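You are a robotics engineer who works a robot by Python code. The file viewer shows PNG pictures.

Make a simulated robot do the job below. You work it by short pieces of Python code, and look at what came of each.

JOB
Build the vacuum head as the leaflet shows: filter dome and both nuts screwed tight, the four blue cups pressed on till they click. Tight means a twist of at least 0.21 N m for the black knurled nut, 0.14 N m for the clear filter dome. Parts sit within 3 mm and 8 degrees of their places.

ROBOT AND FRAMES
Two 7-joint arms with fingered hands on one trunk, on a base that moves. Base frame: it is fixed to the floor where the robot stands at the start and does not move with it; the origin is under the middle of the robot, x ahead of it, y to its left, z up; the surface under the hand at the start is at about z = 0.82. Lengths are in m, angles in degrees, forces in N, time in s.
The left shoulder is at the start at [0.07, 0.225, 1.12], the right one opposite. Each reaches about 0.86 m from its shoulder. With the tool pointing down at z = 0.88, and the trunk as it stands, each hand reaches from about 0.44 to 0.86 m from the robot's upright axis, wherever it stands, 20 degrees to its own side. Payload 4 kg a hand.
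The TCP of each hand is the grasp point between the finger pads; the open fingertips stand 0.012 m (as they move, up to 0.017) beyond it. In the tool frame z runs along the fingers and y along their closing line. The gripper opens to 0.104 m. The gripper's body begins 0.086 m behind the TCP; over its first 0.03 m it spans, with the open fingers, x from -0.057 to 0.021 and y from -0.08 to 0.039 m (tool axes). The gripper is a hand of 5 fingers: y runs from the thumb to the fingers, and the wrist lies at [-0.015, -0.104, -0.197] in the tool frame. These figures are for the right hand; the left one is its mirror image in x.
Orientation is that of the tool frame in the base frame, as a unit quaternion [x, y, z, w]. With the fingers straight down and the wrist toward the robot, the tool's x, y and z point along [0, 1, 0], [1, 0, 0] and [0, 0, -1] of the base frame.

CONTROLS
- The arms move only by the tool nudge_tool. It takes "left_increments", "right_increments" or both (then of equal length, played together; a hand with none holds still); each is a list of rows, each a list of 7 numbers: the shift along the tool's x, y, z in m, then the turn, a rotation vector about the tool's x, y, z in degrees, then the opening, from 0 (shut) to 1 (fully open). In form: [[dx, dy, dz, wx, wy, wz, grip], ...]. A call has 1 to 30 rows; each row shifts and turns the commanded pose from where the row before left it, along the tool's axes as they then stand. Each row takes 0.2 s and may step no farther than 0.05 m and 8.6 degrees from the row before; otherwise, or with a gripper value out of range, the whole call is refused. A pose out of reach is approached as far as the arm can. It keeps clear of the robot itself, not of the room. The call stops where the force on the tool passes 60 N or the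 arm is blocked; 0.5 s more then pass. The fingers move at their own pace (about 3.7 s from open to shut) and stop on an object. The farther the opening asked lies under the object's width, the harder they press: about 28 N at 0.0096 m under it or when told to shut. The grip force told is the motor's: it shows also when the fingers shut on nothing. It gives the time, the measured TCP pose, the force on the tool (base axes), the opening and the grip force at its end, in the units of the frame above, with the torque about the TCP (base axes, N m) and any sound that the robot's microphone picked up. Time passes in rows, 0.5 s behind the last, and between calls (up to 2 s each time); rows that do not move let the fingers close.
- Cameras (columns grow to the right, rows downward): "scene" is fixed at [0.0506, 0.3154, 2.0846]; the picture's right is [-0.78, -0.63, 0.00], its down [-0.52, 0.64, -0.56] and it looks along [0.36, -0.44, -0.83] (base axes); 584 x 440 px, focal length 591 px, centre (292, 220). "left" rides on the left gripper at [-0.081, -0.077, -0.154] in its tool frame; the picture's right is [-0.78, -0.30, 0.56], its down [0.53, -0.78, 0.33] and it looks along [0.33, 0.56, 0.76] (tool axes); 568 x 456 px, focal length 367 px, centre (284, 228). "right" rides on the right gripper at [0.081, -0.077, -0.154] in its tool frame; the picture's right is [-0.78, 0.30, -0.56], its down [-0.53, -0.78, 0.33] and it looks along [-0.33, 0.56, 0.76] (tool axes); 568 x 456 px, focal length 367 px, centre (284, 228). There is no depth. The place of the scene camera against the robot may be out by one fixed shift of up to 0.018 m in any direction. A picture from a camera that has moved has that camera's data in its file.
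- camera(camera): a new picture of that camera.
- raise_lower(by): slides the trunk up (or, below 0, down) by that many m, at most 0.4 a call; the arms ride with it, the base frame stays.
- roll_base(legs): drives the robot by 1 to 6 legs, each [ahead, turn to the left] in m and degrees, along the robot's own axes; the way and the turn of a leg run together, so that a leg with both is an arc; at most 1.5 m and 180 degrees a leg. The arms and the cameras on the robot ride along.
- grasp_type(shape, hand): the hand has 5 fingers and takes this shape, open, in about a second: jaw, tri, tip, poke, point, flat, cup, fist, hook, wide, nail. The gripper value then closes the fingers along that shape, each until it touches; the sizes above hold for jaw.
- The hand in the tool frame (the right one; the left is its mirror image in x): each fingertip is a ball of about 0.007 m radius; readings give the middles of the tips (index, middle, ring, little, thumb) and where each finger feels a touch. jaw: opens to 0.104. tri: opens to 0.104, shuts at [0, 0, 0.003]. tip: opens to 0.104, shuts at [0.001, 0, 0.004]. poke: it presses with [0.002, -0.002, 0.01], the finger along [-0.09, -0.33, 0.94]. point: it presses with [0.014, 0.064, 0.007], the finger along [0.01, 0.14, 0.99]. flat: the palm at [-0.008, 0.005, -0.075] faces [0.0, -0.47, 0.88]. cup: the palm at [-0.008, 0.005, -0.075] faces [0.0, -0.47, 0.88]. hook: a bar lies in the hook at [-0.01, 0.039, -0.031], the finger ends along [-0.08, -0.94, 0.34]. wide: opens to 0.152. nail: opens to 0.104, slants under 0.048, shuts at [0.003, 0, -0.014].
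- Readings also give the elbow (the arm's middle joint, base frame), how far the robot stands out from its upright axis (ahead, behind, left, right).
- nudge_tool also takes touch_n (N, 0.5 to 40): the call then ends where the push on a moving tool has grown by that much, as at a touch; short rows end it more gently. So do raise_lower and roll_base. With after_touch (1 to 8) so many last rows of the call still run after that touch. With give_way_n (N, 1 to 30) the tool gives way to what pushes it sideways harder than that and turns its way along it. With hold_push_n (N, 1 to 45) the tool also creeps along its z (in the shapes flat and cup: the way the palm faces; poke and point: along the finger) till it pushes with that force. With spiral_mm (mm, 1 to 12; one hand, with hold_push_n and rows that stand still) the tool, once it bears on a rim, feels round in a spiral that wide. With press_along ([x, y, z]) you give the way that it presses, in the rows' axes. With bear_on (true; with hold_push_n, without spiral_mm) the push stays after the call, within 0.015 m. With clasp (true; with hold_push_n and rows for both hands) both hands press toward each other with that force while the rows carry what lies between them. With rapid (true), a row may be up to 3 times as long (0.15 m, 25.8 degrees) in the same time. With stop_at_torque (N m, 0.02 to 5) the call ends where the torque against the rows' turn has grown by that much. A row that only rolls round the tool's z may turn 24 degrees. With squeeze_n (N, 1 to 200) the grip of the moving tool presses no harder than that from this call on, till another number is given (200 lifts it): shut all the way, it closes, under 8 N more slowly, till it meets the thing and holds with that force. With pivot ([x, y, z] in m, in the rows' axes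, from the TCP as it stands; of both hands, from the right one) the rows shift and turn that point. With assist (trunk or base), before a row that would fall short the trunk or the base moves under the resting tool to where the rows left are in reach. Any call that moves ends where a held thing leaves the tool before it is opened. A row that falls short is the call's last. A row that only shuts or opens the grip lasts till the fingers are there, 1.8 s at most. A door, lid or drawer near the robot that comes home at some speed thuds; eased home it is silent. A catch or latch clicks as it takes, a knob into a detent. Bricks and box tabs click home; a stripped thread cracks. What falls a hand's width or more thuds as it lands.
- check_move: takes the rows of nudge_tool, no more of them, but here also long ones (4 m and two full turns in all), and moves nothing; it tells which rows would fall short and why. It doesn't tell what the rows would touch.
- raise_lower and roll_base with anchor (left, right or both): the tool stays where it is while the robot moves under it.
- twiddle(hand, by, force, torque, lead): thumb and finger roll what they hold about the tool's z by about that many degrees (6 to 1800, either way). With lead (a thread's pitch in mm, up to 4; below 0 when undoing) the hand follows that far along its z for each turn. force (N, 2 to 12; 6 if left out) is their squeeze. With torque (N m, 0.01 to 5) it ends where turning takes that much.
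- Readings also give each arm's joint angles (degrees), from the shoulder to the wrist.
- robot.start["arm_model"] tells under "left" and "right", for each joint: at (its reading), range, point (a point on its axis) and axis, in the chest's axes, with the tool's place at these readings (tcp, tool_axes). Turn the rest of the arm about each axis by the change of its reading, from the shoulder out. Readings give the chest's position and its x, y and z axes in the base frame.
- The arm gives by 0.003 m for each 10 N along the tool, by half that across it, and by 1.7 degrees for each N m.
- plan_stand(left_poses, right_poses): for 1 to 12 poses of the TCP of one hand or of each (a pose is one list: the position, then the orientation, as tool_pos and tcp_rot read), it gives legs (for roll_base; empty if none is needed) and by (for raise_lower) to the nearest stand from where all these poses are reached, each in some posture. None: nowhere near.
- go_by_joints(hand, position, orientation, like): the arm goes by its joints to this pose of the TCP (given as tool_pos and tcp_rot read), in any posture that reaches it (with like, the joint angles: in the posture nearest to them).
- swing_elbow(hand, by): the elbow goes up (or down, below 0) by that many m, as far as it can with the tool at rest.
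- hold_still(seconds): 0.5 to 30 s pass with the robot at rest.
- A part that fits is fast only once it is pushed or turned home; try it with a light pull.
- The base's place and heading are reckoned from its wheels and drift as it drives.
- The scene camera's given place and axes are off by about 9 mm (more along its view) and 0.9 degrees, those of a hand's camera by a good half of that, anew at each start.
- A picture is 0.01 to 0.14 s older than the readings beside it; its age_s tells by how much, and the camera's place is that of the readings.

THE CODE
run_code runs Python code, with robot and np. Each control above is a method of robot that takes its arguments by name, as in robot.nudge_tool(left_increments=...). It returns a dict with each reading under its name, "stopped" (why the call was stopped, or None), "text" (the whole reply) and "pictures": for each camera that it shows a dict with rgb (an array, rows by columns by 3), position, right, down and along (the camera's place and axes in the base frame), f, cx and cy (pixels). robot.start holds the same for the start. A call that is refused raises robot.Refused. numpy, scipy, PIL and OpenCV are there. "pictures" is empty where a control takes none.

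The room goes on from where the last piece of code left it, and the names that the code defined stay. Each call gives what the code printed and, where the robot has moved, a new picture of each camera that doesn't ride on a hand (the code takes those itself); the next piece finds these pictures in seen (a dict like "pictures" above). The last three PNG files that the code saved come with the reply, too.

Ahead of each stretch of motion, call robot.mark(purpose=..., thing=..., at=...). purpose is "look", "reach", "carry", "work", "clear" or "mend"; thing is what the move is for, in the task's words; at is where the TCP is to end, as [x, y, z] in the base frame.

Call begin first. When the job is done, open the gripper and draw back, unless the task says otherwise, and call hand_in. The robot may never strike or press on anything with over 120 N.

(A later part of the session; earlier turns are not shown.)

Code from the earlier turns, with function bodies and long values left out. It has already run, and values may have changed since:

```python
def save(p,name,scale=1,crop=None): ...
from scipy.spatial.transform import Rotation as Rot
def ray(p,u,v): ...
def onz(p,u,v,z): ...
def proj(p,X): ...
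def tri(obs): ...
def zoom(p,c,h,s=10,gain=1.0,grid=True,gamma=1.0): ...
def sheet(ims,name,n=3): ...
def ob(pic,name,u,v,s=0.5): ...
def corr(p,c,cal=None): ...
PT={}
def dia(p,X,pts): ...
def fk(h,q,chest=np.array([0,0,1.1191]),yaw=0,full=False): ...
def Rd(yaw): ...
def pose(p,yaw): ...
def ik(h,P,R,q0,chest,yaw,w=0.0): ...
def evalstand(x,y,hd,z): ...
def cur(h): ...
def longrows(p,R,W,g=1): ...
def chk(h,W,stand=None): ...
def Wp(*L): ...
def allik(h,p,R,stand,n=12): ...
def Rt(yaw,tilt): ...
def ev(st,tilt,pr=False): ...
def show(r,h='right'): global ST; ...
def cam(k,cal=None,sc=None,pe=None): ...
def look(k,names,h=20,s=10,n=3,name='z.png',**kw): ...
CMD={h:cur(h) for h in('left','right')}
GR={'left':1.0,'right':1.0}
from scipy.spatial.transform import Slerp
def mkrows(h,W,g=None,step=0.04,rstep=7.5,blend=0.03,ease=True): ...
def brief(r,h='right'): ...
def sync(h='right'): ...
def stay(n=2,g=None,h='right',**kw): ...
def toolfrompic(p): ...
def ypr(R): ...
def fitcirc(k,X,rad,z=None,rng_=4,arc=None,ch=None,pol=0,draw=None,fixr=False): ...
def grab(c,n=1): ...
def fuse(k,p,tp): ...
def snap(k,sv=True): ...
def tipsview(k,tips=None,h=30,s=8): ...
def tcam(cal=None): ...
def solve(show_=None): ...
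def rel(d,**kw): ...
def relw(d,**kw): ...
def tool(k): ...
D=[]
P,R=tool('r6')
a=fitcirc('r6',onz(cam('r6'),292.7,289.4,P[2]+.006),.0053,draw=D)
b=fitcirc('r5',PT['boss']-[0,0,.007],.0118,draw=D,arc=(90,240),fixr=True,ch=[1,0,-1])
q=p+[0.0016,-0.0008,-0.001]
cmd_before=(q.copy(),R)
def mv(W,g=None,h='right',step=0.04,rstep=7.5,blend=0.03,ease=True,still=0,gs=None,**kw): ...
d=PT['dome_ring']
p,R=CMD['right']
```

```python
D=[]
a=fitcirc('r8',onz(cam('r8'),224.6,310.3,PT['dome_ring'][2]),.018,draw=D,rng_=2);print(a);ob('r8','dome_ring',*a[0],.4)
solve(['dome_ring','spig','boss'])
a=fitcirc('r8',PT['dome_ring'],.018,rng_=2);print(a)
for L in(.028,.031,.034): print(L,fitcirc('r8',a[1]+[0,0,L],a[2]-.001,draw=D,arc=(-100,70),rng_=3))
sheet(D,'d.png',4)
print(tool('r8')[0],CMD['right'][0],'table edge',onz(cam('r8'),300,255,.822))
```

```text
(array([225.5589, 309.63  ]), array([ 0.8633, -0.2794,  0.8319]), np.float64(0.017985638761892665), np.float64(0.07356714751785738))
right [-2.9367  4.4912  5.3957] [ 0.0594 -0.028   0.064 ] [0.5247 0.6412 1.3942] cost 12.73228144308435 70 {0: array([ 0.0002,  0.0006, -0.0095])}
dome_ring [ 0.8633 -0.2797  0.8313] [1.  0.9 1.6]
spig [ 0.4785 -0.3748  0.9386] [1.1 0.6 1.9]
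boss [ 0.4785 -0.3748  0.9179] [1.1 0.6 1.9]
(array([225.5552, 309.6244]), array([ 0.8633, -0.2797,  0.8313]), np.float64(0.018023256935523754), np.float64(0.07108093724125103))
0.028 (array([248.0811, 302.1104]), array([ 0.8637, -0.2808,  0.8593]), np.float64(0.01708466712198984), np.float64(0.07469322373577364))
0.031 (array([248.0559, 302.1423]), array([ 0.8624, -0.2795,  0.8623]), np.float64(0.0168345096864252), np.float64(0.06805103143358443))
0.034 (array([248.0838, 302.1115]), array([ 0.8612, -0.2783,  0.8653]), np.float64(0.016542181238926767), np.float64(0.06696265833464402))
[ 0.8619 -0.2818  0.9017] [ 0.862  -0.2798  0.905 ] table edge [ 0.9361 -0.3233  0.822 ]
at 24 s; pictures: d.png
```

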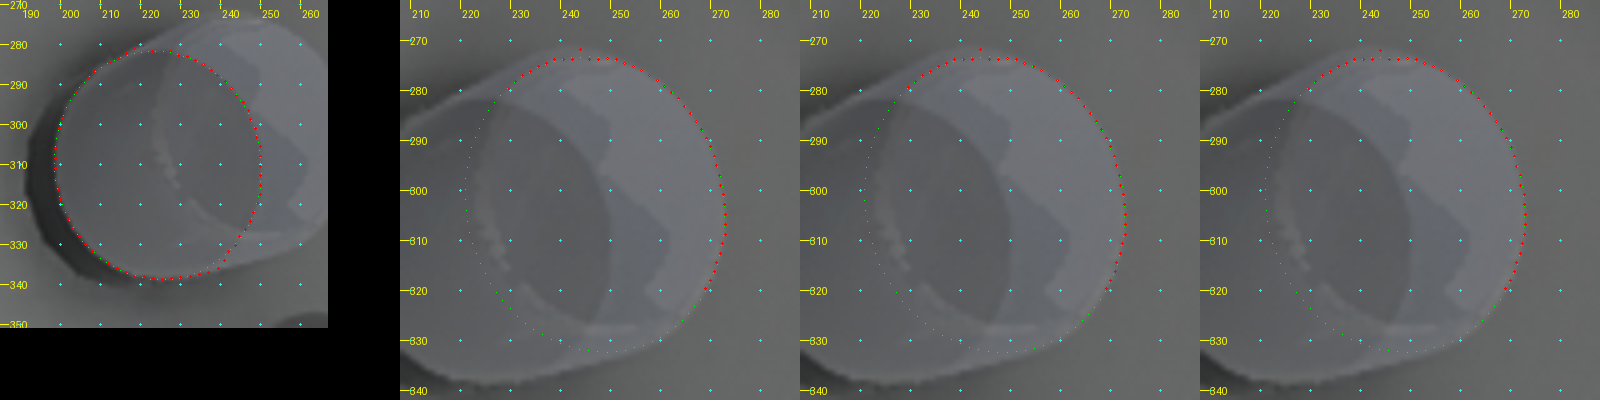

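```python
r=robot.swing_elbow(hand='right',by=0.06);brief(r)
d=PT['dome_ring']
r=mv([([d[0]+0.001,d[1],0.856],0)],step=0.02,still=1);snap('r9',False)
D=[];a=fitcirc('r9',PT['dome_ring'],.018,rng_=4,draw=D);P,R=tool('r9');print(a,'in tool',R.T@(a[1]-P))
sheet(D+look('r9',['dome_ring'],h=60,s=6,gamma=.7,name=None),'z.png')
```

```text
t 25.8   pos [0.8614, -0.2804, 0.9025] d_cmd mm [-0.6 -0.6 -2.5] ypr [-0.16  0.24  0.08] F [-0.4, 0.2, -0.3] T [-0.02, -0.01, 0.0] w 0.0564 gf 0.0
   q [83.5, 70.9, -84.7, 73.9, 70.7, -55.6, 30.1] elbow [0.4682, -0.4064, 1.1101] chest z 1.1212 tips [0.0, 0.0342, 0.0041] [-0.0086, -0.0029, -0.0474] [0.001, -0.0366, 0.0033]
t 27.2   pos [0.8663, -0.2791, 0.8527] d_cmd mm [ 2.   0.6 -3.3] ypr [-0.16  0.24  0.08] F [0.5, 0.2, -0.1] T [-0.02, 0.0, 0.03] w 0.0564 gf 0.1
   q [78.0, 69.1, -85.4, 71.3, 69.5, -49.4, 31.7] elbow [0.4735, -0.3986, 1.0944] chest z 1.1212 tips [0.0, 0.0342, 0.0041] [-0.0086, -0.0029, -0.0474] [0.001, -0.0366, 0.0033]
   > right joints allow a turn about the tool's z of : [100.0, -60.0]
r9 pic-reading mm [0.1 0.5 2.2] deg [ 0.14 -0.06 -0.  ]
(array([265.3423, 304.6939]), array([ 0.8635, -0.2794,  0.8313]), np.float64(0.018087340786419732), np.float64(0.06439407395996029)) in tool [-0.0006 -0.0028  0.0226]
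dome_ring [265.7 305.3] origin 206 245
at 27 s; pictures: scene, z.png
```

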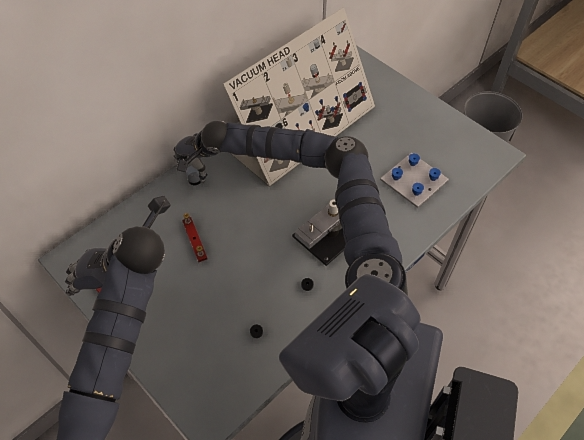

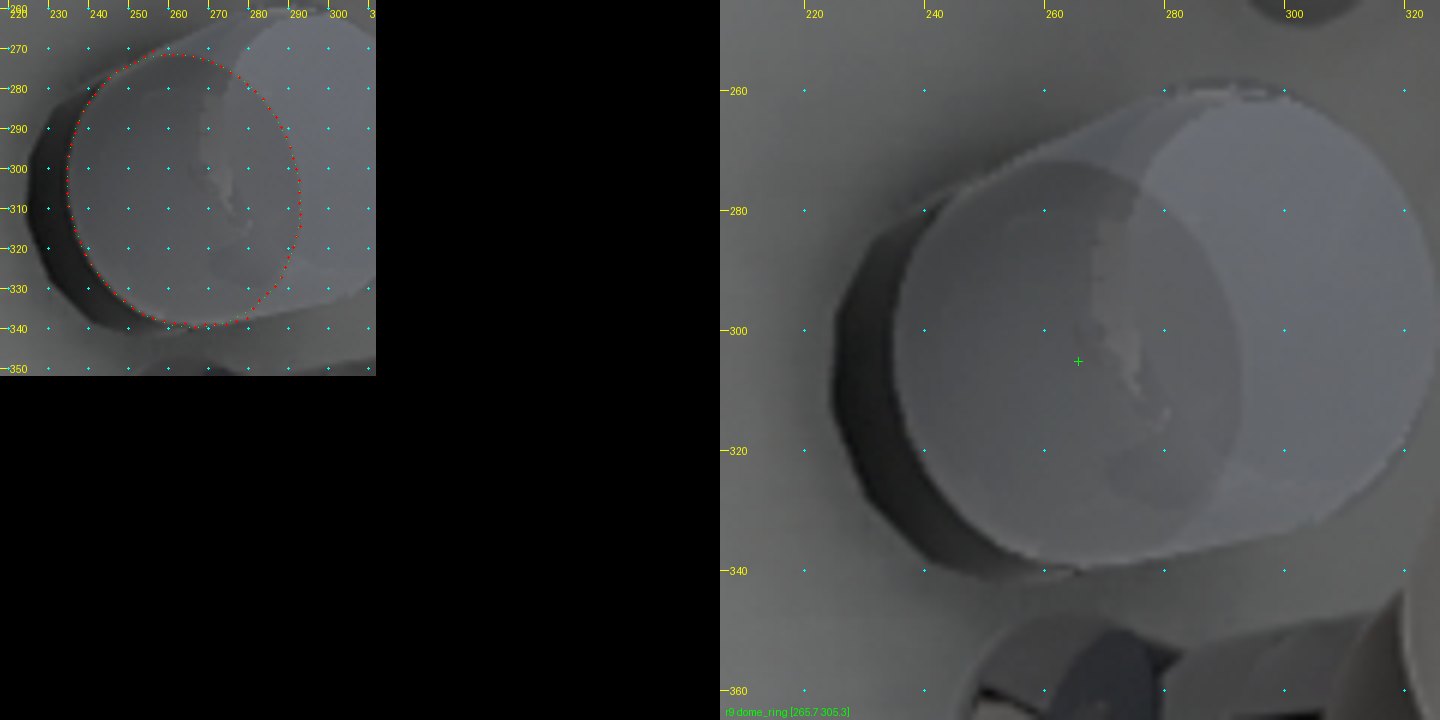

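```python
ob('r9','dome_ring',*a[0],.3)
r=rel([-0.001,-0.001,0],g=0.0,still=4,squeeze_n=8);snap('r10',False)
D=[];a=fitcirc('r10',PT['dome_ring'],.018,rng_=4,draw=D);P,R=tool('r10');print(a,'in tool',R.T@(a[1]-P))
sheet(D+look('r10',['dome_ring'],h=60,s=6,gamma=.7,name=None),'z.png')
```

```text
t 28.6   pos [0.8652, -0.2794, 0.8548] d_cmd mm [ 1.9  1.3 -1.2] ypr [-0.16  0.24  0.08] F [0.7, 0.1, 0.3] T [0.01, -0.04, 0.02] w 0.0316 gf 8.0
   q [77.9, 69.4, -85.4, 71.7, 69.5, -49.4, 31.7] elbow [0.4736, -0.4, 1.0936] chest z 1.1212 tips [-0.0002, 0.02, 0.0047] [-0.0089, -0.0031, -0.0479] [0.0002, -0.0258, 0.0033]
   > right_mean force : [0.21, 0.2, -0.06]
   > right_touch : [[0.0004, 0.0149, 0.0039], None, None, None, [-0.0001, -0.0198, 0.0025]]
   > right joints allow a turn about the tool's z of : [100.0, -60.0]
r10 pic-reading mm [-0.2 -1.5  0.1] deg [ 0.13 -0.13  0.04]
(array([264.1197, 301.3822]), array([ 0.864 , -0.2798,  0.8313]), np.float64(0.018402454359900042), np.float64(0.1152838953493076)) in tool [ 0.0003 -0.001   0.0236]
dome_ring [263.6 302.4] origin 204 242
at 29 s; pictures: scene, z.png
```

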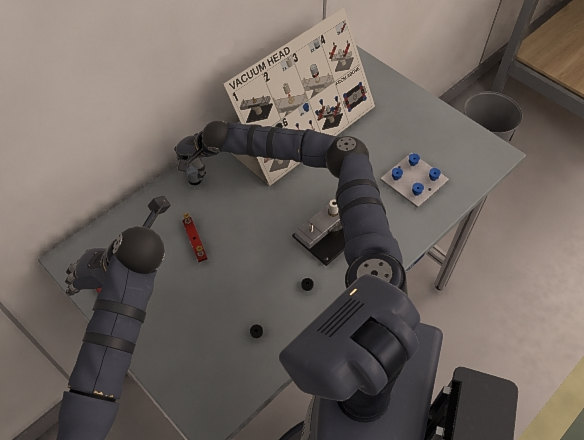

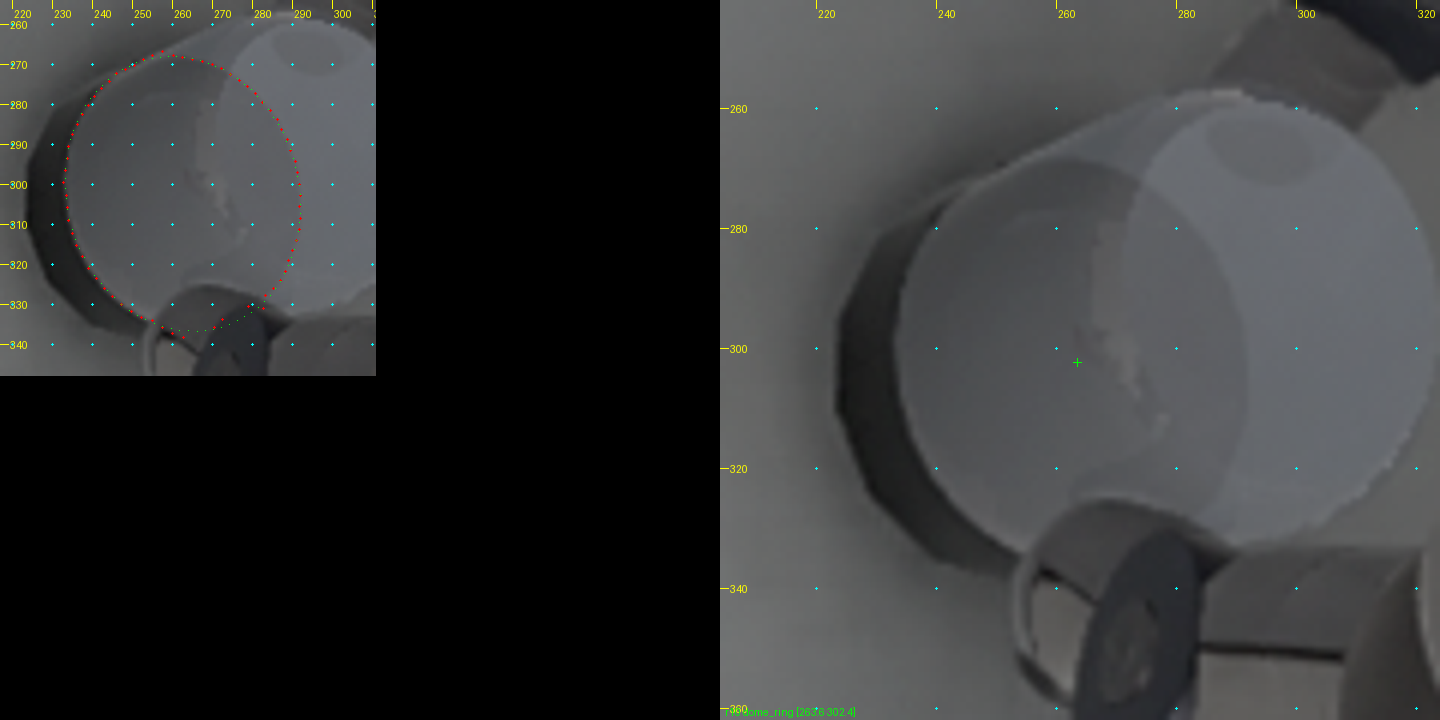

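```python
s=PT['spig'];p,R=CMD['right']
robot.mark(purpose='carry',thing='clear filter dome',at=[s[0],s[1],0.95])
tg=np.array([s[0],s[1],0.997])-Rd(55)@[0.0004,-0.0015,0]
r=mv([(p+[-0.005,0,0.05],0),([0.70,-0.30,1.0],20),(tg+[0.0,0,0.008],55),(tg,55)],step=0.035,blend=0.025,still=1);snap('r11')
look('r11',['spig'],h=70,s=7,gamma=.7)
```

```text
t 32.3   pos [0.4791, -0.3733, 0.9961] d_cmd mm [-0.6  0.5 -0.9] ypr [54.98  0.07  0.14] F [-0.2, 1.0, -0.2] T [0.0, 0.01, 0.03] w 0.0293 gf 8.1
   q [102.5, 132.4, -79.5, 118.0, 118.7, -85.4, -44.3] elbow [0.1403, -0.4787, 1.0815] chest z 1.122 tips [-0.0002, 0.02, 0.0047] [-0.0077, -0.0019, -0.0579] [0.0, -0.0249, 0.0031]
   > right_touch : [[-0.0002, 0.0149, 0.0042], None, None, None, [-0.0011, -0.0201, 0.0032]]
   > right joints allow a turn about the tool's z of : [80.0, -150.0]
r11 pic-reading mm [-0.8  0.4  0.8] deg [ 0.05 -0.    0.15]
spig [236.6 313.5] origin 167 243
at 32 s; pictures: scene, r.png, z.png
```

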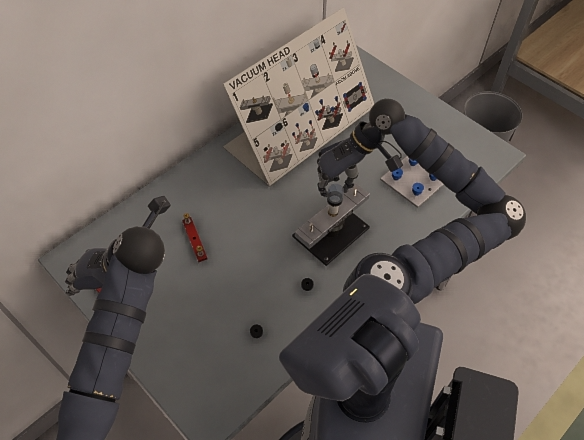

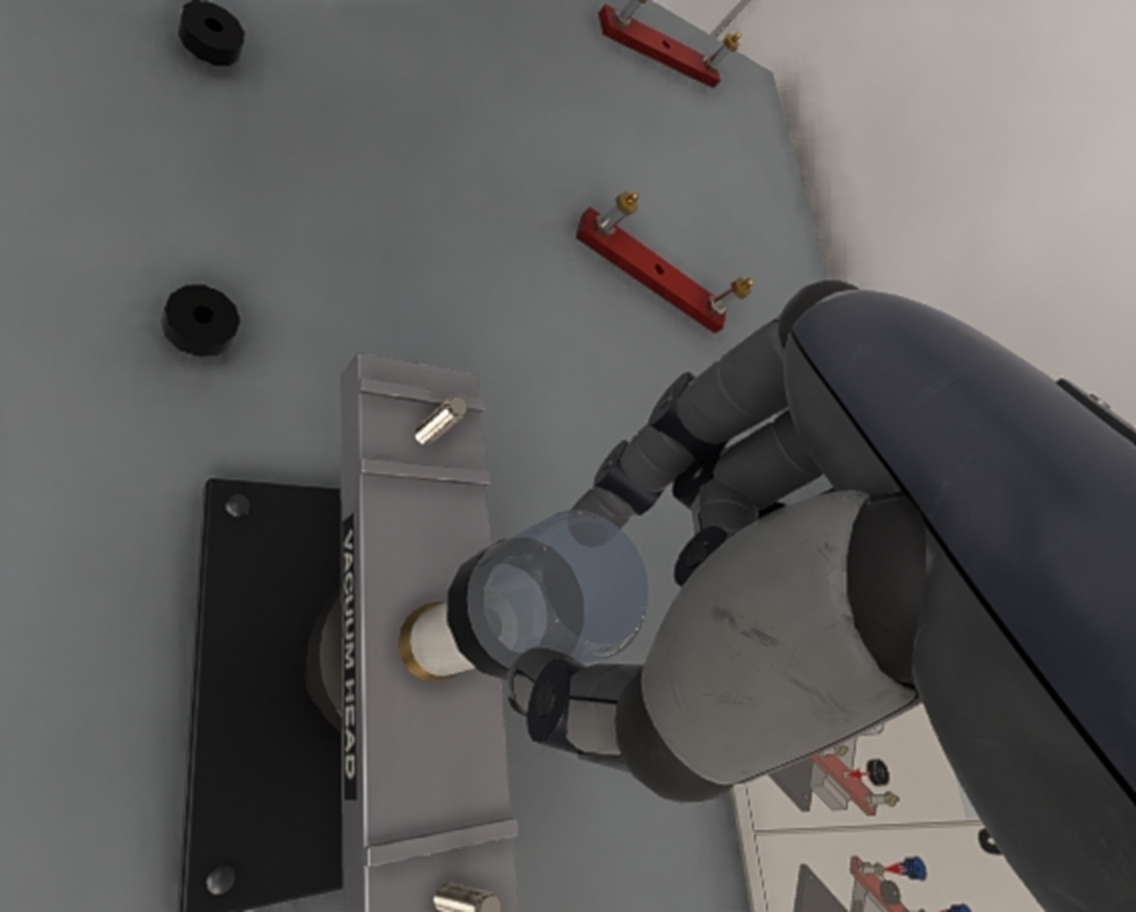

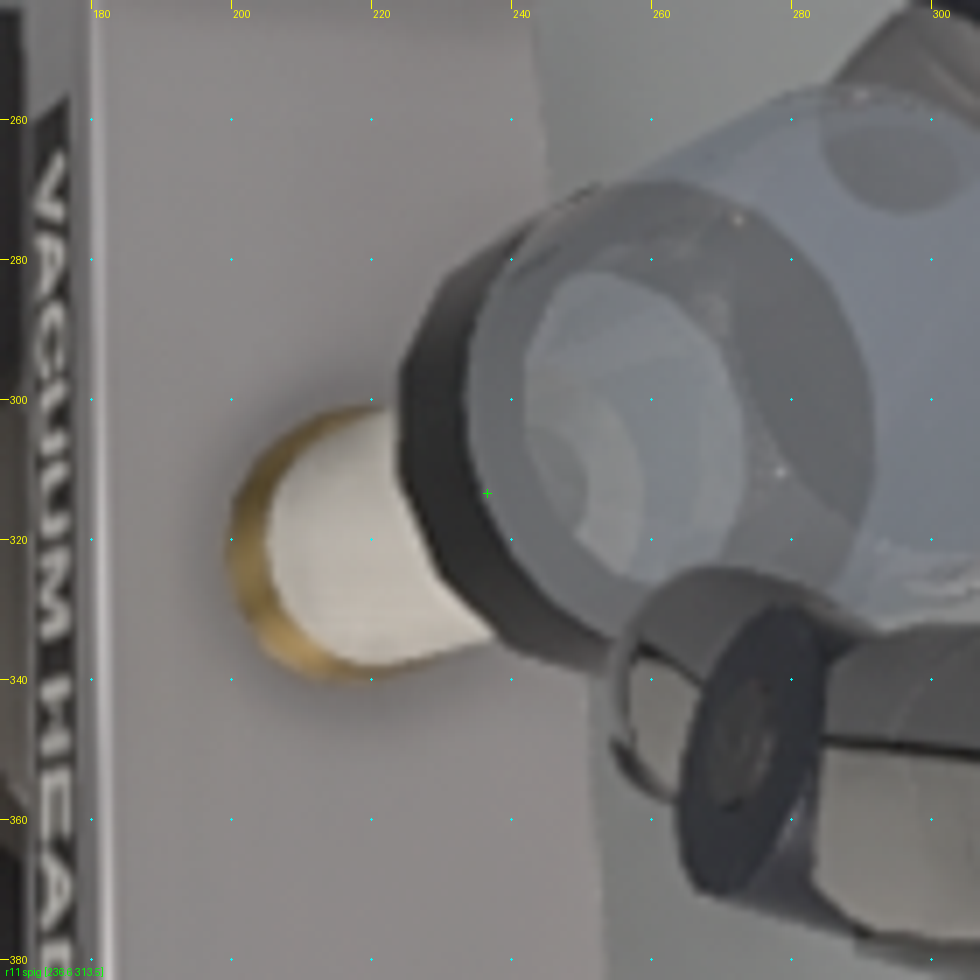

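```python
look('r11',['studL','studR','nut1','nut2','A_hole','A_far','A_near','B_hole','B_far'],gamma=.55)
D=[];P,R=tool('r11')
a=fitcirc('r11',onz(cam('r11'),264,301.5,P[2]-.023),.018,rng_=3,draw=D);print(a,'in tool',R.T@(a[1]-P))
b=fitcirc('r11',PT['boss']+[0,0,0],.011,draw=D,arc=(115,270),fixr=True,ch=[0,0,1]);print(b)
b=fitcirc('r11',PT['boss']+[0,0,0.03],.011,draw=D,arc=(-30,70),fixr=True,rng_=3,pol=-1);print(b)
b=fitcirc('r11',a[1],.0127,draw=D,arc=(150,260),rng_=3,pol=-1);print(b)
b=fitcirc('r11',a[1]-[0,0,.01],.0127,draw=D,arc=(-30,90),rng_=3,pol=-1);print(b)
b=fitcirc('r11',a[1]+[0,0,.0295],.017,draw=D,arc=(-40,110),rng_=3);print(b)
sheet(D,'d.png',3)
```

```text
studL [229.7 202.1] origin 210 182
studR [245.4 453.4] origin 225 433
nut1 [103.  156.7] origin 83 137
nut2 [108.1  12.5] origin 88 -8
A_hole [330.9 134.5] origin 311 114
A_far [372.9 142.9] origin 353 123
A_near [315.6 100.5] origin 296 81
B_hole [334.2  22. ] origin 314 2
B_far [367.7  19.9] origin 348 0
(array([264.2517, 301.7992]), array([ 0.4775, -0.374 ,  0.9735]), np.float64(0.018248620950504682), np.float64(0.08803591080016639)) in tool [ 0.0004 -0.0015  0.023 ]
(array([221.1935, 320.4357]), array([ 0.4777, -0.3759,  0.9179]), 0.011, np.float64(0.06106290597257362))
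(array([242.7885, 313.2333]), array([ 0.4777, -0.376 ,  0.9479]), 0.011, np.float64(0.060623203176922436))
(array([263.5341, 301.9898]), array([ 0.477 , -0.374 ,  0.9735]), np.float64(0.013110380961255939), np.float64(0.05885864369025839))
(array([253.1333, 305.6804]), array([ 0.4762, -0.3741,  0.9635]), np.float64(0.013404138001549553), np.float64(0.09464043490284291))
(array([295.051 , 290.8269]), array([ 0.4768, -0.3742,  1.003 ]), np.float64(0.0177710530189321), np.float64(0.17151435964347755))
at 32 s; pictures: z.png, d.png
```

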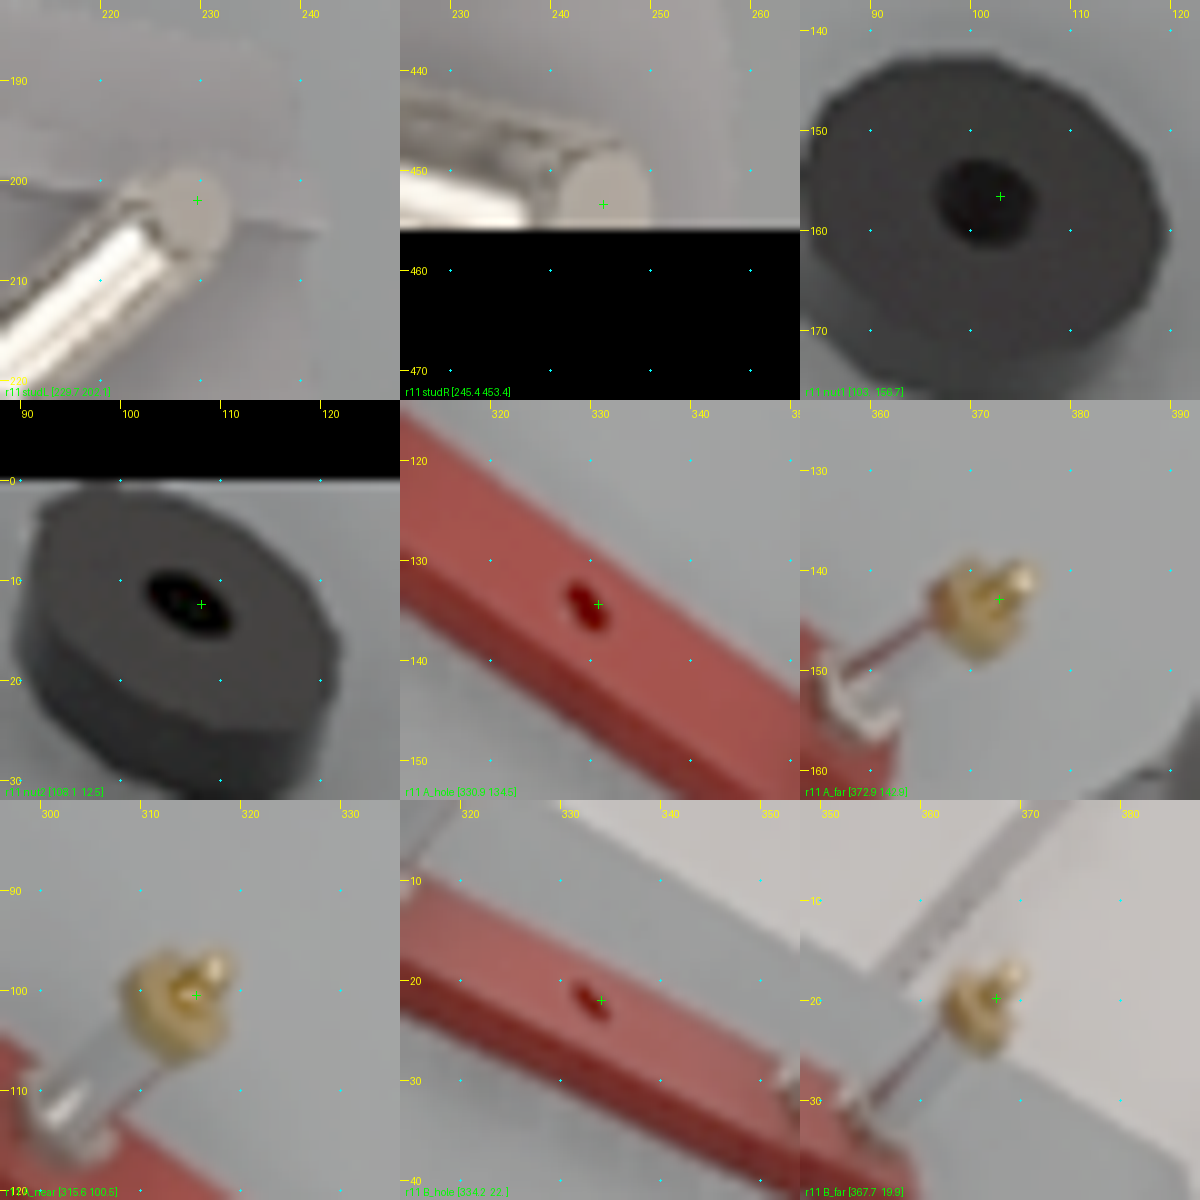

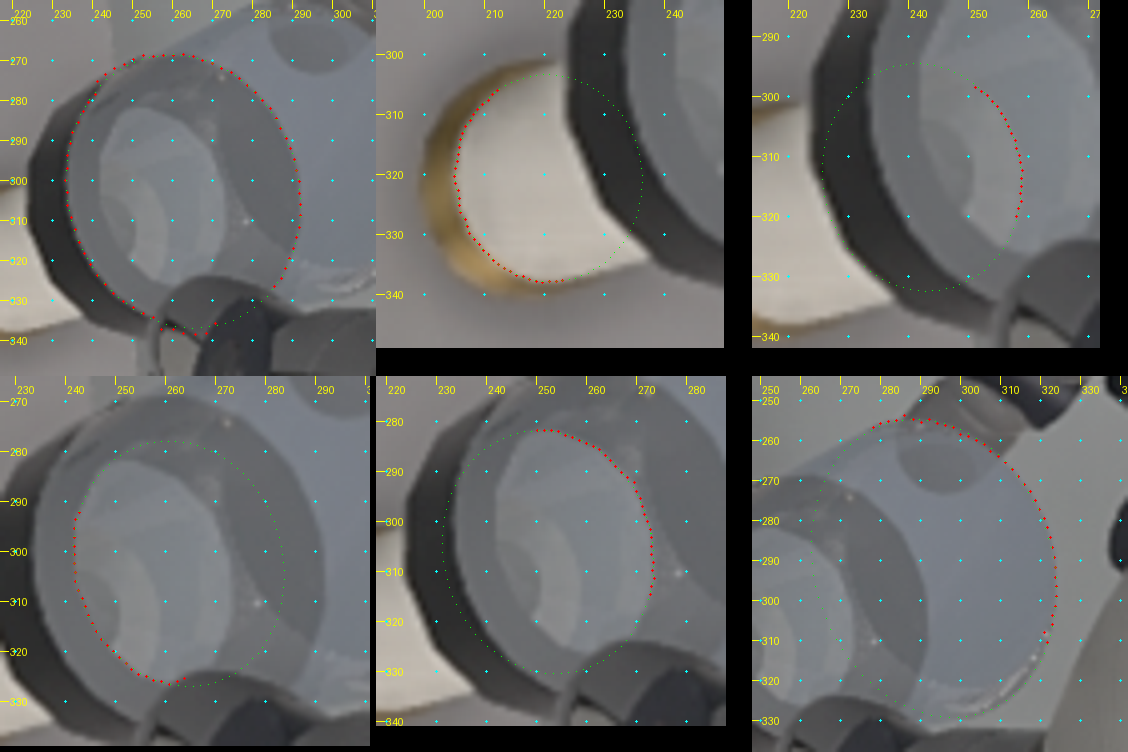

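```python
for o in [('studL',228.8,203.2),('studR',245.3,454,1),('nut1',101.6,157.3),('nut2',106.8,12.3),('A_hole',329.7,134.7),('A_far',371.7,143.4),('A_near',314.5,100.8),('B_hole',333.1,22.2),('B_far',366.4,20.7)]: ob('r11',*o)
solve(['spig','boss','studL','studR','studLb','A_hole','A_far','A_near','B_hole','B_far','B_near','nut1','nut2'])
P,R=tool('r11');dm=P+R@[0.0005,-0.0018,0.03];print(dm,PT['spig'])
print('boss base',fitcirc('r11',PT['boss']-[0,0,.007],.0118,arc=(115,270),fixr=True,ch=[1,0,-1])[1],'filter',fitcirc('r11',PT['boss'],.011,arc=(115,270),fixr=True,ch=[0,0,1])[1])
dd=(PT['spig']-dm)*[1,1,0];print(dd)
p,R=CMD['right'];q=p+dd+[0,0,-0.008]
r=mv([(q,None),(q+[0,0,-0.046],None)],step=0.003,blend=0,ease=False,touch_n=3);snap('r12',False)
look('r12',['spig'],h=70,s=7,gamma=.7)
```

```text
right [-3.1235  4.623   5.7026] [0.0764 0.0342 0.0402] [0.4687 0.5769 1.2843] cost 15.211279271814046 80 {0: array([-0.    ,  0.0006, -0.009 ])}
spig [ 0.479  -0.3751  0.9378] [0.9 0.5 1.7]
boss [ 0.479 -0.375  0.917] [1.  0.5 1.7]
studL [ 0.488  -0.3009  0.938 ] [1.  0.6 1.5]
studR [ 0.47   -0.4494  0.938 ] [0.9 0.7 1.5]
studLb [ 0.488  -0.3009  0.9102] [1.  0.6 1.7]
A_hole [ 0.7302 -0.1428  0.8303] [1.  0.7 1.2]
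A_far [ 0.776  -0.1672  0.8604] [1.1 0.7 1.2]
A_near [ 0.6844 -0.1184  0.8604] [1.  0.7 1.2]
B_hole [0.8153 0.0924 0.8303] [1.4 1.1 1.3]
B_far [0.8671 0.0891 0.8603] [1.6 1.2 1.2]
B_near [0.7635 0.0957 0.8603] [1.4 1.1 1.2]
nut1 [ 0.4317 -0.2174  0.8365] [0.9 0.7 1.3]
nut2 [ 0.4475 -0.0518  0.8365] [1.1 1.  1.3]
[ 0.4776 -0.3741  0.9668] [ 0.479  -0.3751  0.9378]
boss base [ 0.4787 -0.3755  0.91  ] filter [ 0.4788 -0.3757  0.917 ]
[ 0.0014 -0.0009 -0.    ]
t 36.5 STOP stopped in row 18 (right hand): the force on the tool changed by as much as was asked; the commanded pose now lies on the row's line, as far along as the tool got pos [0.4815, -0.3743, 0.9493] d_cmd mm [0.3 0.4 0. ] ypr [54.83  0.11  0.03] F [0.1, -1.4, 0.1] T [-0.05, 0.0, 0.02] w 0.0286 gf 7.9
   q [102.8, 134.6, -88.5, 119.0, 115.1, -79.1, -48.8] elbow [0.1313, -0.4759, 1.0776] chest z 1.122 tips [-0.0002, 0.02, 0.0047] [-0.0077, -0.0019, -0.0579] [-0.0004, -0.0252, 0.0026]
   > right_touch : [[0.0002, 0.0151, 0.0037], None, None, None, [-0.0017, -0.02, 0.0034]]
   > right joints allow a turn about the tool's z of : [70.0, -150.0]
   > stopped in row 18 (right hand) : the force on the tool changed by as much as was asked; the commanded pose now lies on the row's line, as far along as the tool got
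r12 pic-reading mm [-0.5 -0.3  1. ] deg [ 0.26 -0.03  0.14]
spig [273.4 297.5] origin 203 227
at 36 s; pictures: scene, z.png
```

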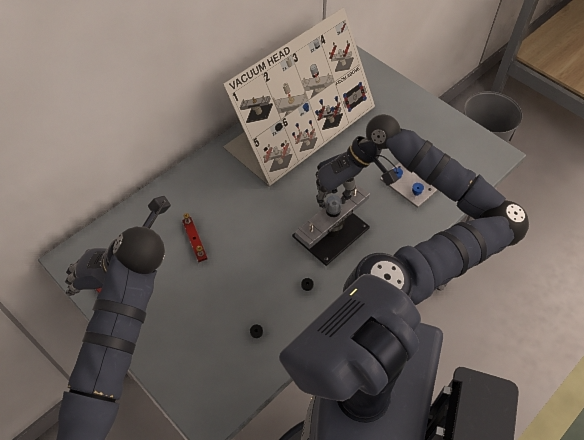

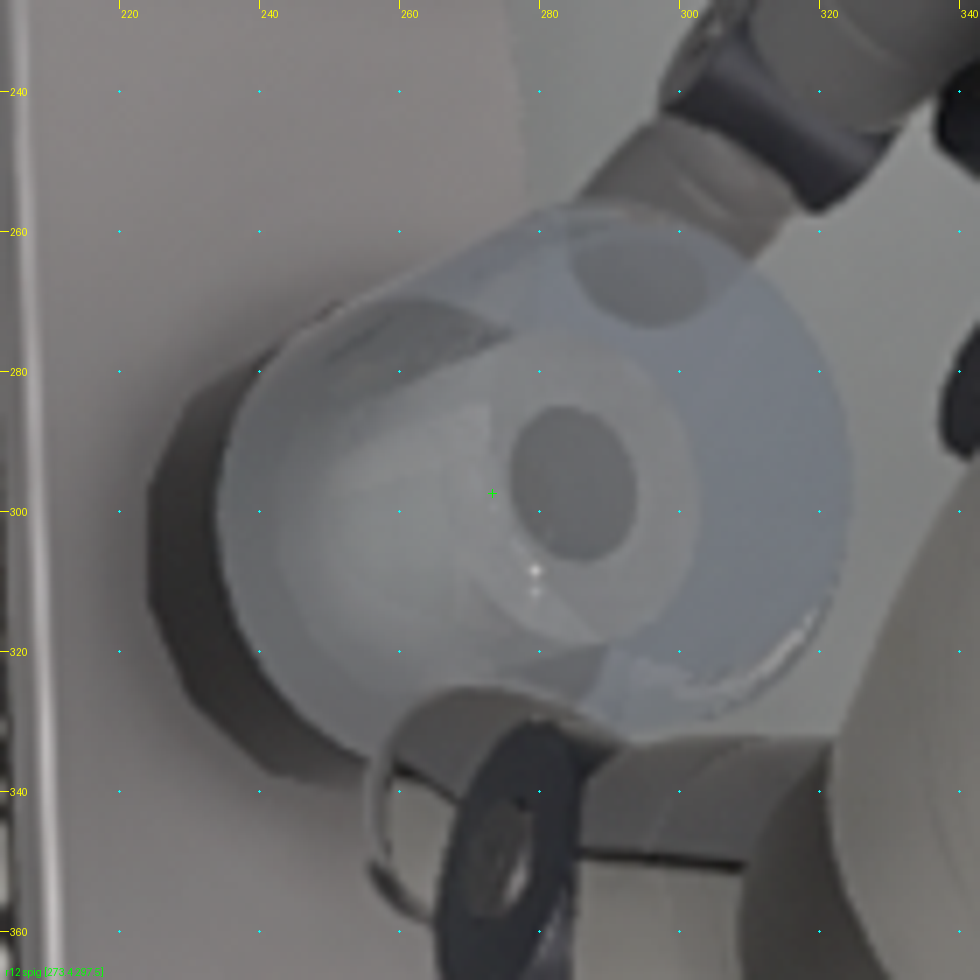

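```python
def domestate(k,zguess=None,D=None):
    P,R=tool(k)
    h=fitcirc(k,PT['boss']+[0,0,.030],.0053,rng_=4,draw=D)
    a=fitcirc(k,[*PT['boss'][:2],zguess or P[2]-.023],.018,rng_=3,draw=D,arc=(130,270),fixr=True,pol=-1)
    o,d=ray(cam(k),*a[0]);c=PT['boss'];t=((c-o)[:2]@d[:2])/(d[:2]@d[:2]);X=o+t*d
    print('filter hole',h[1],'ring at guess z',a[1],'ring on axis',X,'side err',((X-c)[:2]*1000).round(1))
D=[];domestate('r12',D=D);sheet(D+look('r12',['studL','nut1'],name=None,gamma=.6),'d.png',4)
```

```text
filter hole [ 0.4797 -0.3763  0.947 ] ring at guess z [ 0.4801 -0.3758  0.9268] ring on axis [ 0.4792 -0.376   0.9282] side err [ 0.1 -0.9]
studL [260.9 168.7] origin 241 149
nut1 [109.8 124.7] origin 90 105
at 36 s; pictures: d.png
```

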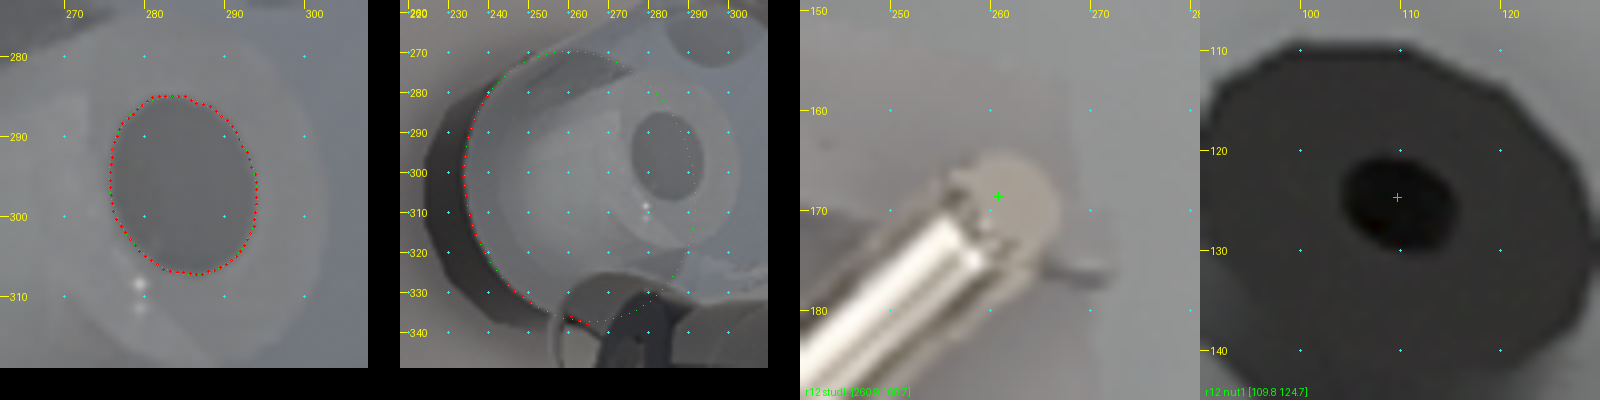

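```python
robot.mark(purpose='work',thing='clear filter dome',at=[0.481,-0.3745,0.944])
r=robot.twiddle(hand='right',by=360,force=7,torque=0.19,lead=2.5);brief(r);print(r['text'][-600:]);snap('r13',False)
D=[];domestate('r13',D=D);sheet(D+look('r13',['studL'],name=None,gamma=.6),'d.png',4)
look('r13',['spig'],h=70,s=7,gamma=.7)
```

```text
t 58.9   pos [0.4818, -0.375, 0.9459] d_cmd mm [ 0.6 -0.3 -3.4] ypr [54.83  0.22  0.07] F [-0.1, 0.2, -0.3] T [-0.06, 0.0, -0.01] w 0.0329 gf 0.2
   q [102.9, 134.7, -89.1, 119.0, 114.9, -78.7, -49.1] elbow [0.1312, -0.4773, 1.0716] chest z 1.122 tips [0.0081, 0.0231, 0.0043] [-0.0079, -0.0028, -0.0508] [-0.0094, -0.0266, 0.0037]
   > fingers rolled : 361.0
   > strokes : 11
ight_grasp_force: 0.2
right_shape: tip
right_fingertips: [[0.0081, 0.0231, 0.0043], [-0.0079, -0.0028, -0.0508], [-0.0259, -0.006, -0.0596], [-0.036, -0.0072, -0.0651], [-0.0094, -0.0266, 0.0037]]
right_joint angles: [102.9, 134.7, -89.1, 119.0, 114.9, -78.7, -49.1]
right_elbow: [0.1312, -0.4773, 1.0716]
trunk travel left (down, up): [-0.617, 0.323]
robot x, y, heading: [0.0917, 0.0206, 21.3]
stands out: [0.599, 0.27, 0.308, 0.635]
chest position: [0.0905, 0.0171, 1.122]
chest axes: [[0.9312, 0.3644, -0.0001], [-0.3644, 0.9312, 0.0002], [0.0001, -0.0001, 1.0]]
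fingers rolled: 361.0
strokes: 11
r13 pic-reading mm [-1.3  0.5  1.5] deg [-0.02 -0.13  0.08]
filter hole [ 0.4787 -0.3769  0.947 ] ring at guess z [ 0.4792 -0.3764  0.9237] ring on axis [ 0.4793 -0.3764  0.9236] side err [ 0.2 -1.3]
studL [263.7 165.8] origin 244 146
spig [276.8 295.6] origin 207 226
at 59 s; pictures: scene, d.png, z.png
```

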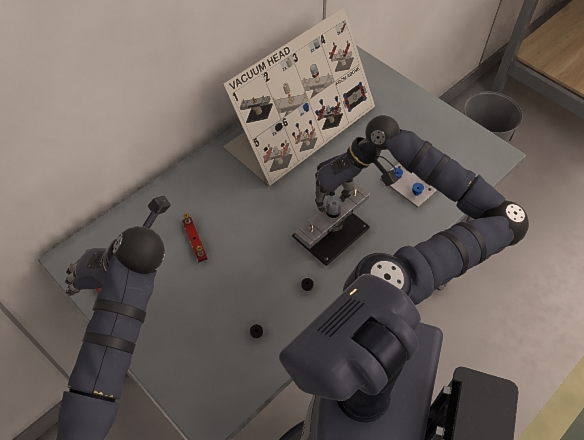

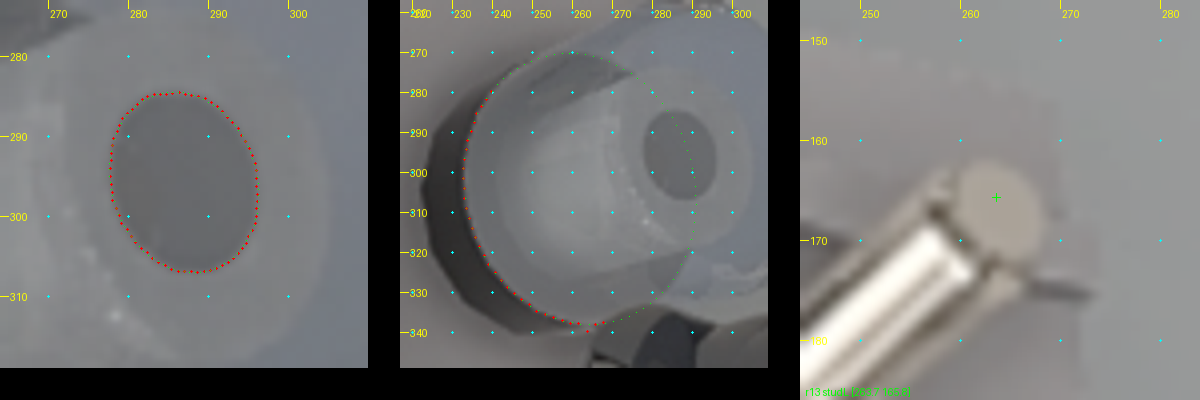

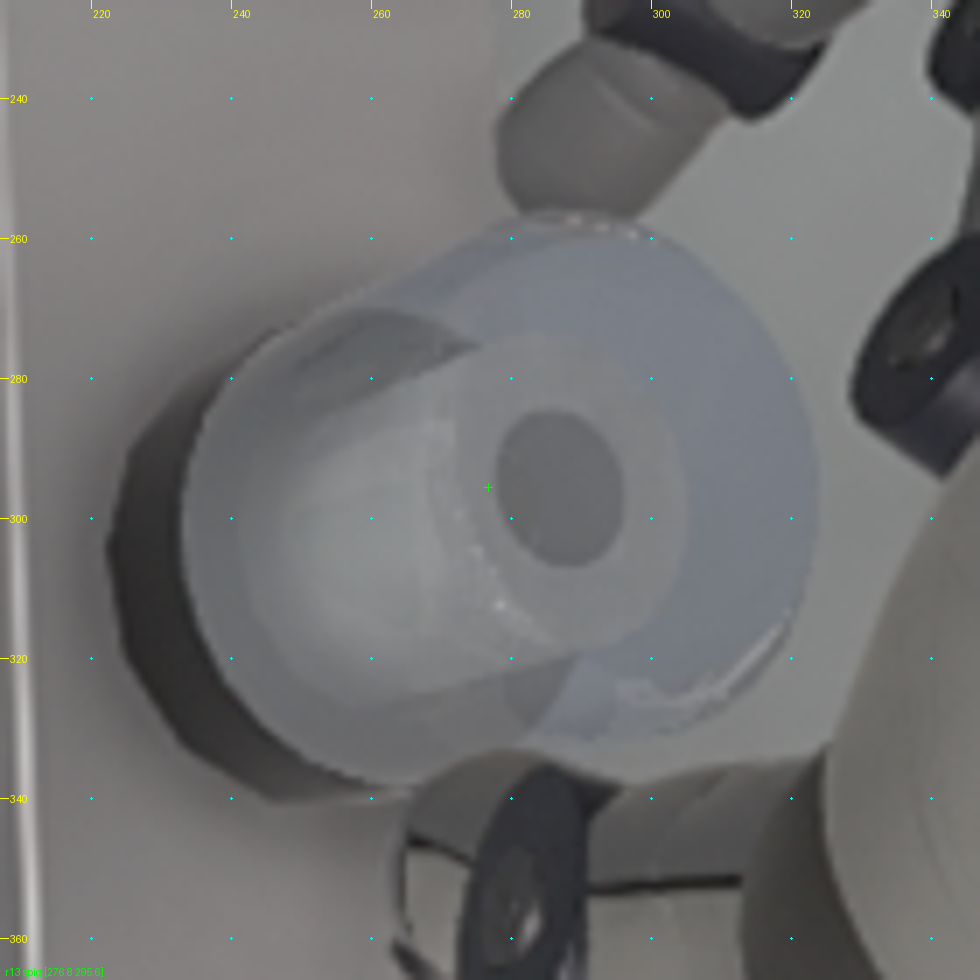

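```python
r=robot.twiddle(hand='right',by=720,force=7,torque=0.19,lead=3);brief(r);print(r['text'][-300:]);snap('r14',False)
D=[];domestate('r14',D=D);sheet(D+look('r14',['studL'],name=None,gamma=.6),'d.png',4)
look('r14',['spig'],h=70,s=7,gamma=.7)
```

```text
t 96.3 STOP the twist at the wrist rose to the torque asked for pos [0.4822, -0.3737, 0.9432] d_cmd mm [ 1.   1.  -6.1] ypr [18.39 -0.25 -0.04] F [0.4, -0.2, -0.2] T [0.01, 0.02, -0.02] w 0.0411 gf 0.1
   q [95.2, 143.5, -86.9, 132.7, 96.6, -60.5, -9.0] elbow [0.0829, -0.4574, 1.0991] chest z 1.122 tips [0.0004, 0.027, 0.0035] [-0.0097, -0.0042, -0.0483] [-0.0007, -0.0291, 0.0028]
   > right_mean force : [0.05, 0.0, 0.03]
   > fingers rolled : 347.0
   > strokes : 12
 x, y, heading: [0.0917, 0.0206, 21.3]
stands out: [0.599, 0.27, 0.308, 0.569]
chest position: [0.0905, 0.0171, 1.122]
chest axes: [[0.9312, 0.3645, 0.0], [-0.3645, 0.9312, 0.0002], [0.0001, -0.0002, 1.0]]
fingers rolled: 347.0
strokes: 12
stopped: the twist at the wrist rose to the torque asked for
r14 pic-reading mm [0.5 0.4 1. ] deg [0.07 0.07 0.09]
filter hole [ 0.4793 -0.3768  0.947 ] ring at guess z [ 0.4803 -0.3766  0.9207] ring on axis [ 0.4787 -0.3757  0.9234] side err [-0.4 -0.6]
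studL [193.1 176.7] origin 173 157
spig [281.6 300.3] origin 212 230
at 96 s; pictures: scene, d.png, z.png
```

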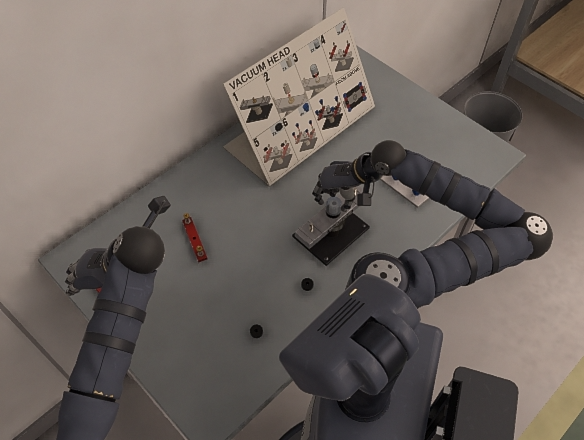

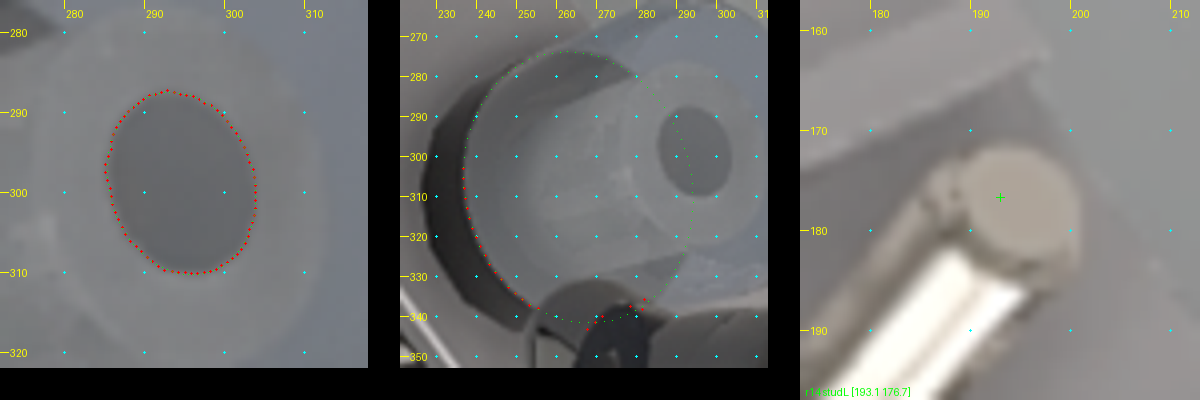

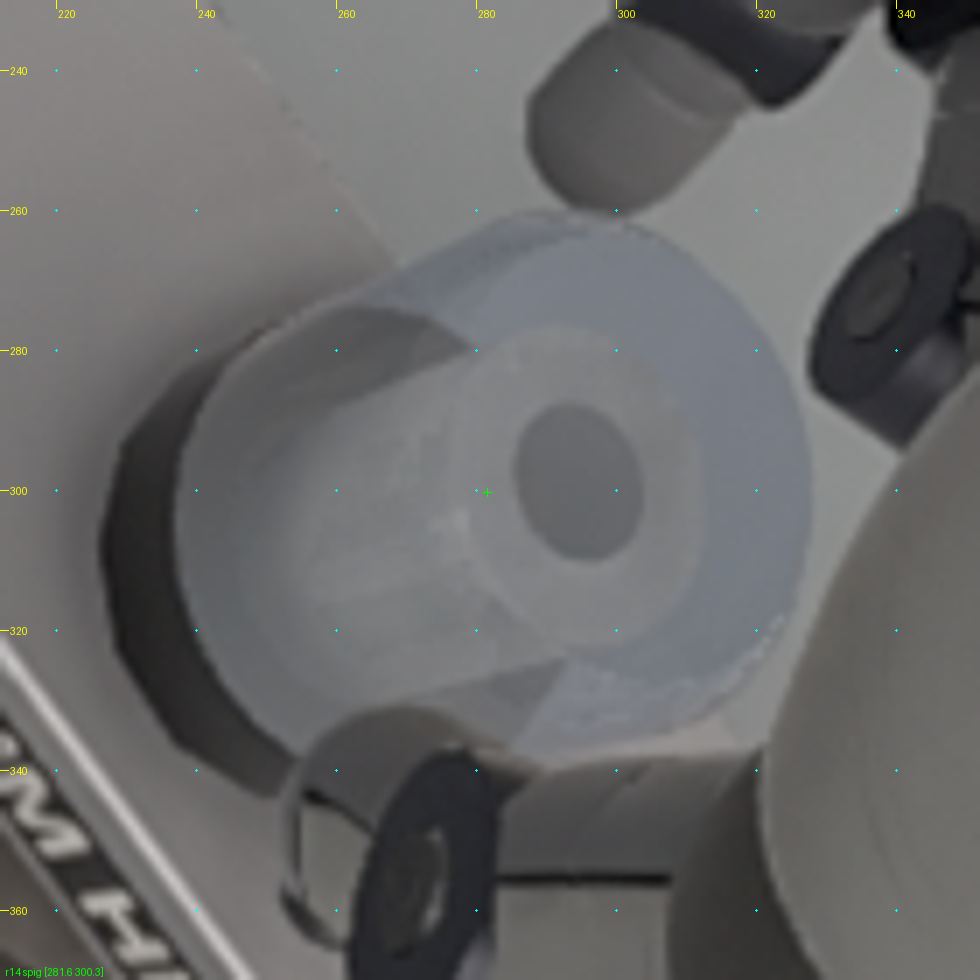

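```python
CMD['right']=(np.array([0.4818,-0.3742,0.9437]),Rd(18.45));GR['right']=0.41
ob('r14','studL',194.8,177.1);ob('r12','studL',262.1,169.1);ob('r12','nut1',110.1,125.3)
def baryaw(n):
    v=PT[n+'_far']-PT[n+'_near'];return np.degrees(np.arctan2(v[1],v[0]))+90
A=PT['A_hole'];ya=baryaw('A');p,R=CMD['right']
robot.mark(purpose='reach',thing='red bar',at=[A[0],A[1],0.832])
r=mv([(p+[0,0,0.06],20),([0.62,-0.24,0.99],45),([A[0],A[1],0.905],ya)],g=0.7,blend=0.025,step=0.035,still=1,gs=[.45,.5,.5])
r=robot.grasp_type(shape='tri',hand='right');brief(r);print(r['right_fingertips']);GR['right']=1.0;snap('r15')
look('r15',['A_hole','A_far','A_near','B_hole','B_far','B_near'],gamma=.7)
```

```text
t 99.8   pos [0.7295, -0.1387, 0.9054] d_cmd mm [-0.7  4.1  0.4] ypr [61.98 -0.33 -0.08] F [0.2, 0.6, -1.0] T [-0.05, -0.05, 0.0] w 0.0732 gf 0.0
   q [82.8, 76.2, -84.7, 95.6, 103.5, -54.4, -26.5] elbow [0.4443, -0.427, 1.1104] chest z 1.1217 tips [0.0, 0.0423, 0.0033] [-0.0095, -0.0042, -0.0469] [-0.0001, -0.045, 0.0027]
   > right joints allow a turn about the tool's z of : [200.0, -150.0]
t 100.7   pos [0.7295, -0.1387, 0.9056] d_cmd mm [-0.7  4.1  0.6] ypr [61.87 -0.19 -0.17] F [-1.0, -0.1, -0.1] T [-0.01, 0.01, 0.0] w 0.0948 gf 0.1
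   q [82.9, 76.2, -84.7, 95.7, 103.4, -54.4, -26.4] elbow [0.4448, -0.4254, 1.1142] chest z 1.1216 tips [0.0076, 0.0575, 0.0026] [-0.0092, 0.0514, 0.0038] [-0.0001, -0.0592, 0.0023]
[[0.0076, 0.0575, 0.0026], [-0.0092, 0.0514, 0.0038], [-0.0257, -0.0069, -0.055], [-0.0369, -0.0076, -0.0622], [-0.0001, -0.0592, 0.0023]]
r15 pic-reading mm [ 0.5 -1.2  0.5] deg [ 0.06 -0.07  0.07]
A_hole [224.1 320.1] origin 204 300
A_far [313.1 350.4] origin 293 330
A_near [168.3 268.3] origin 148 248
B_hole [290.7  74.3] origin 271 54
B_far [350.2  75.2] origin 330 55
B_near [261.1  27.5] origin 241 7
at 102 s; pictures: scene, r.png, z.png
```

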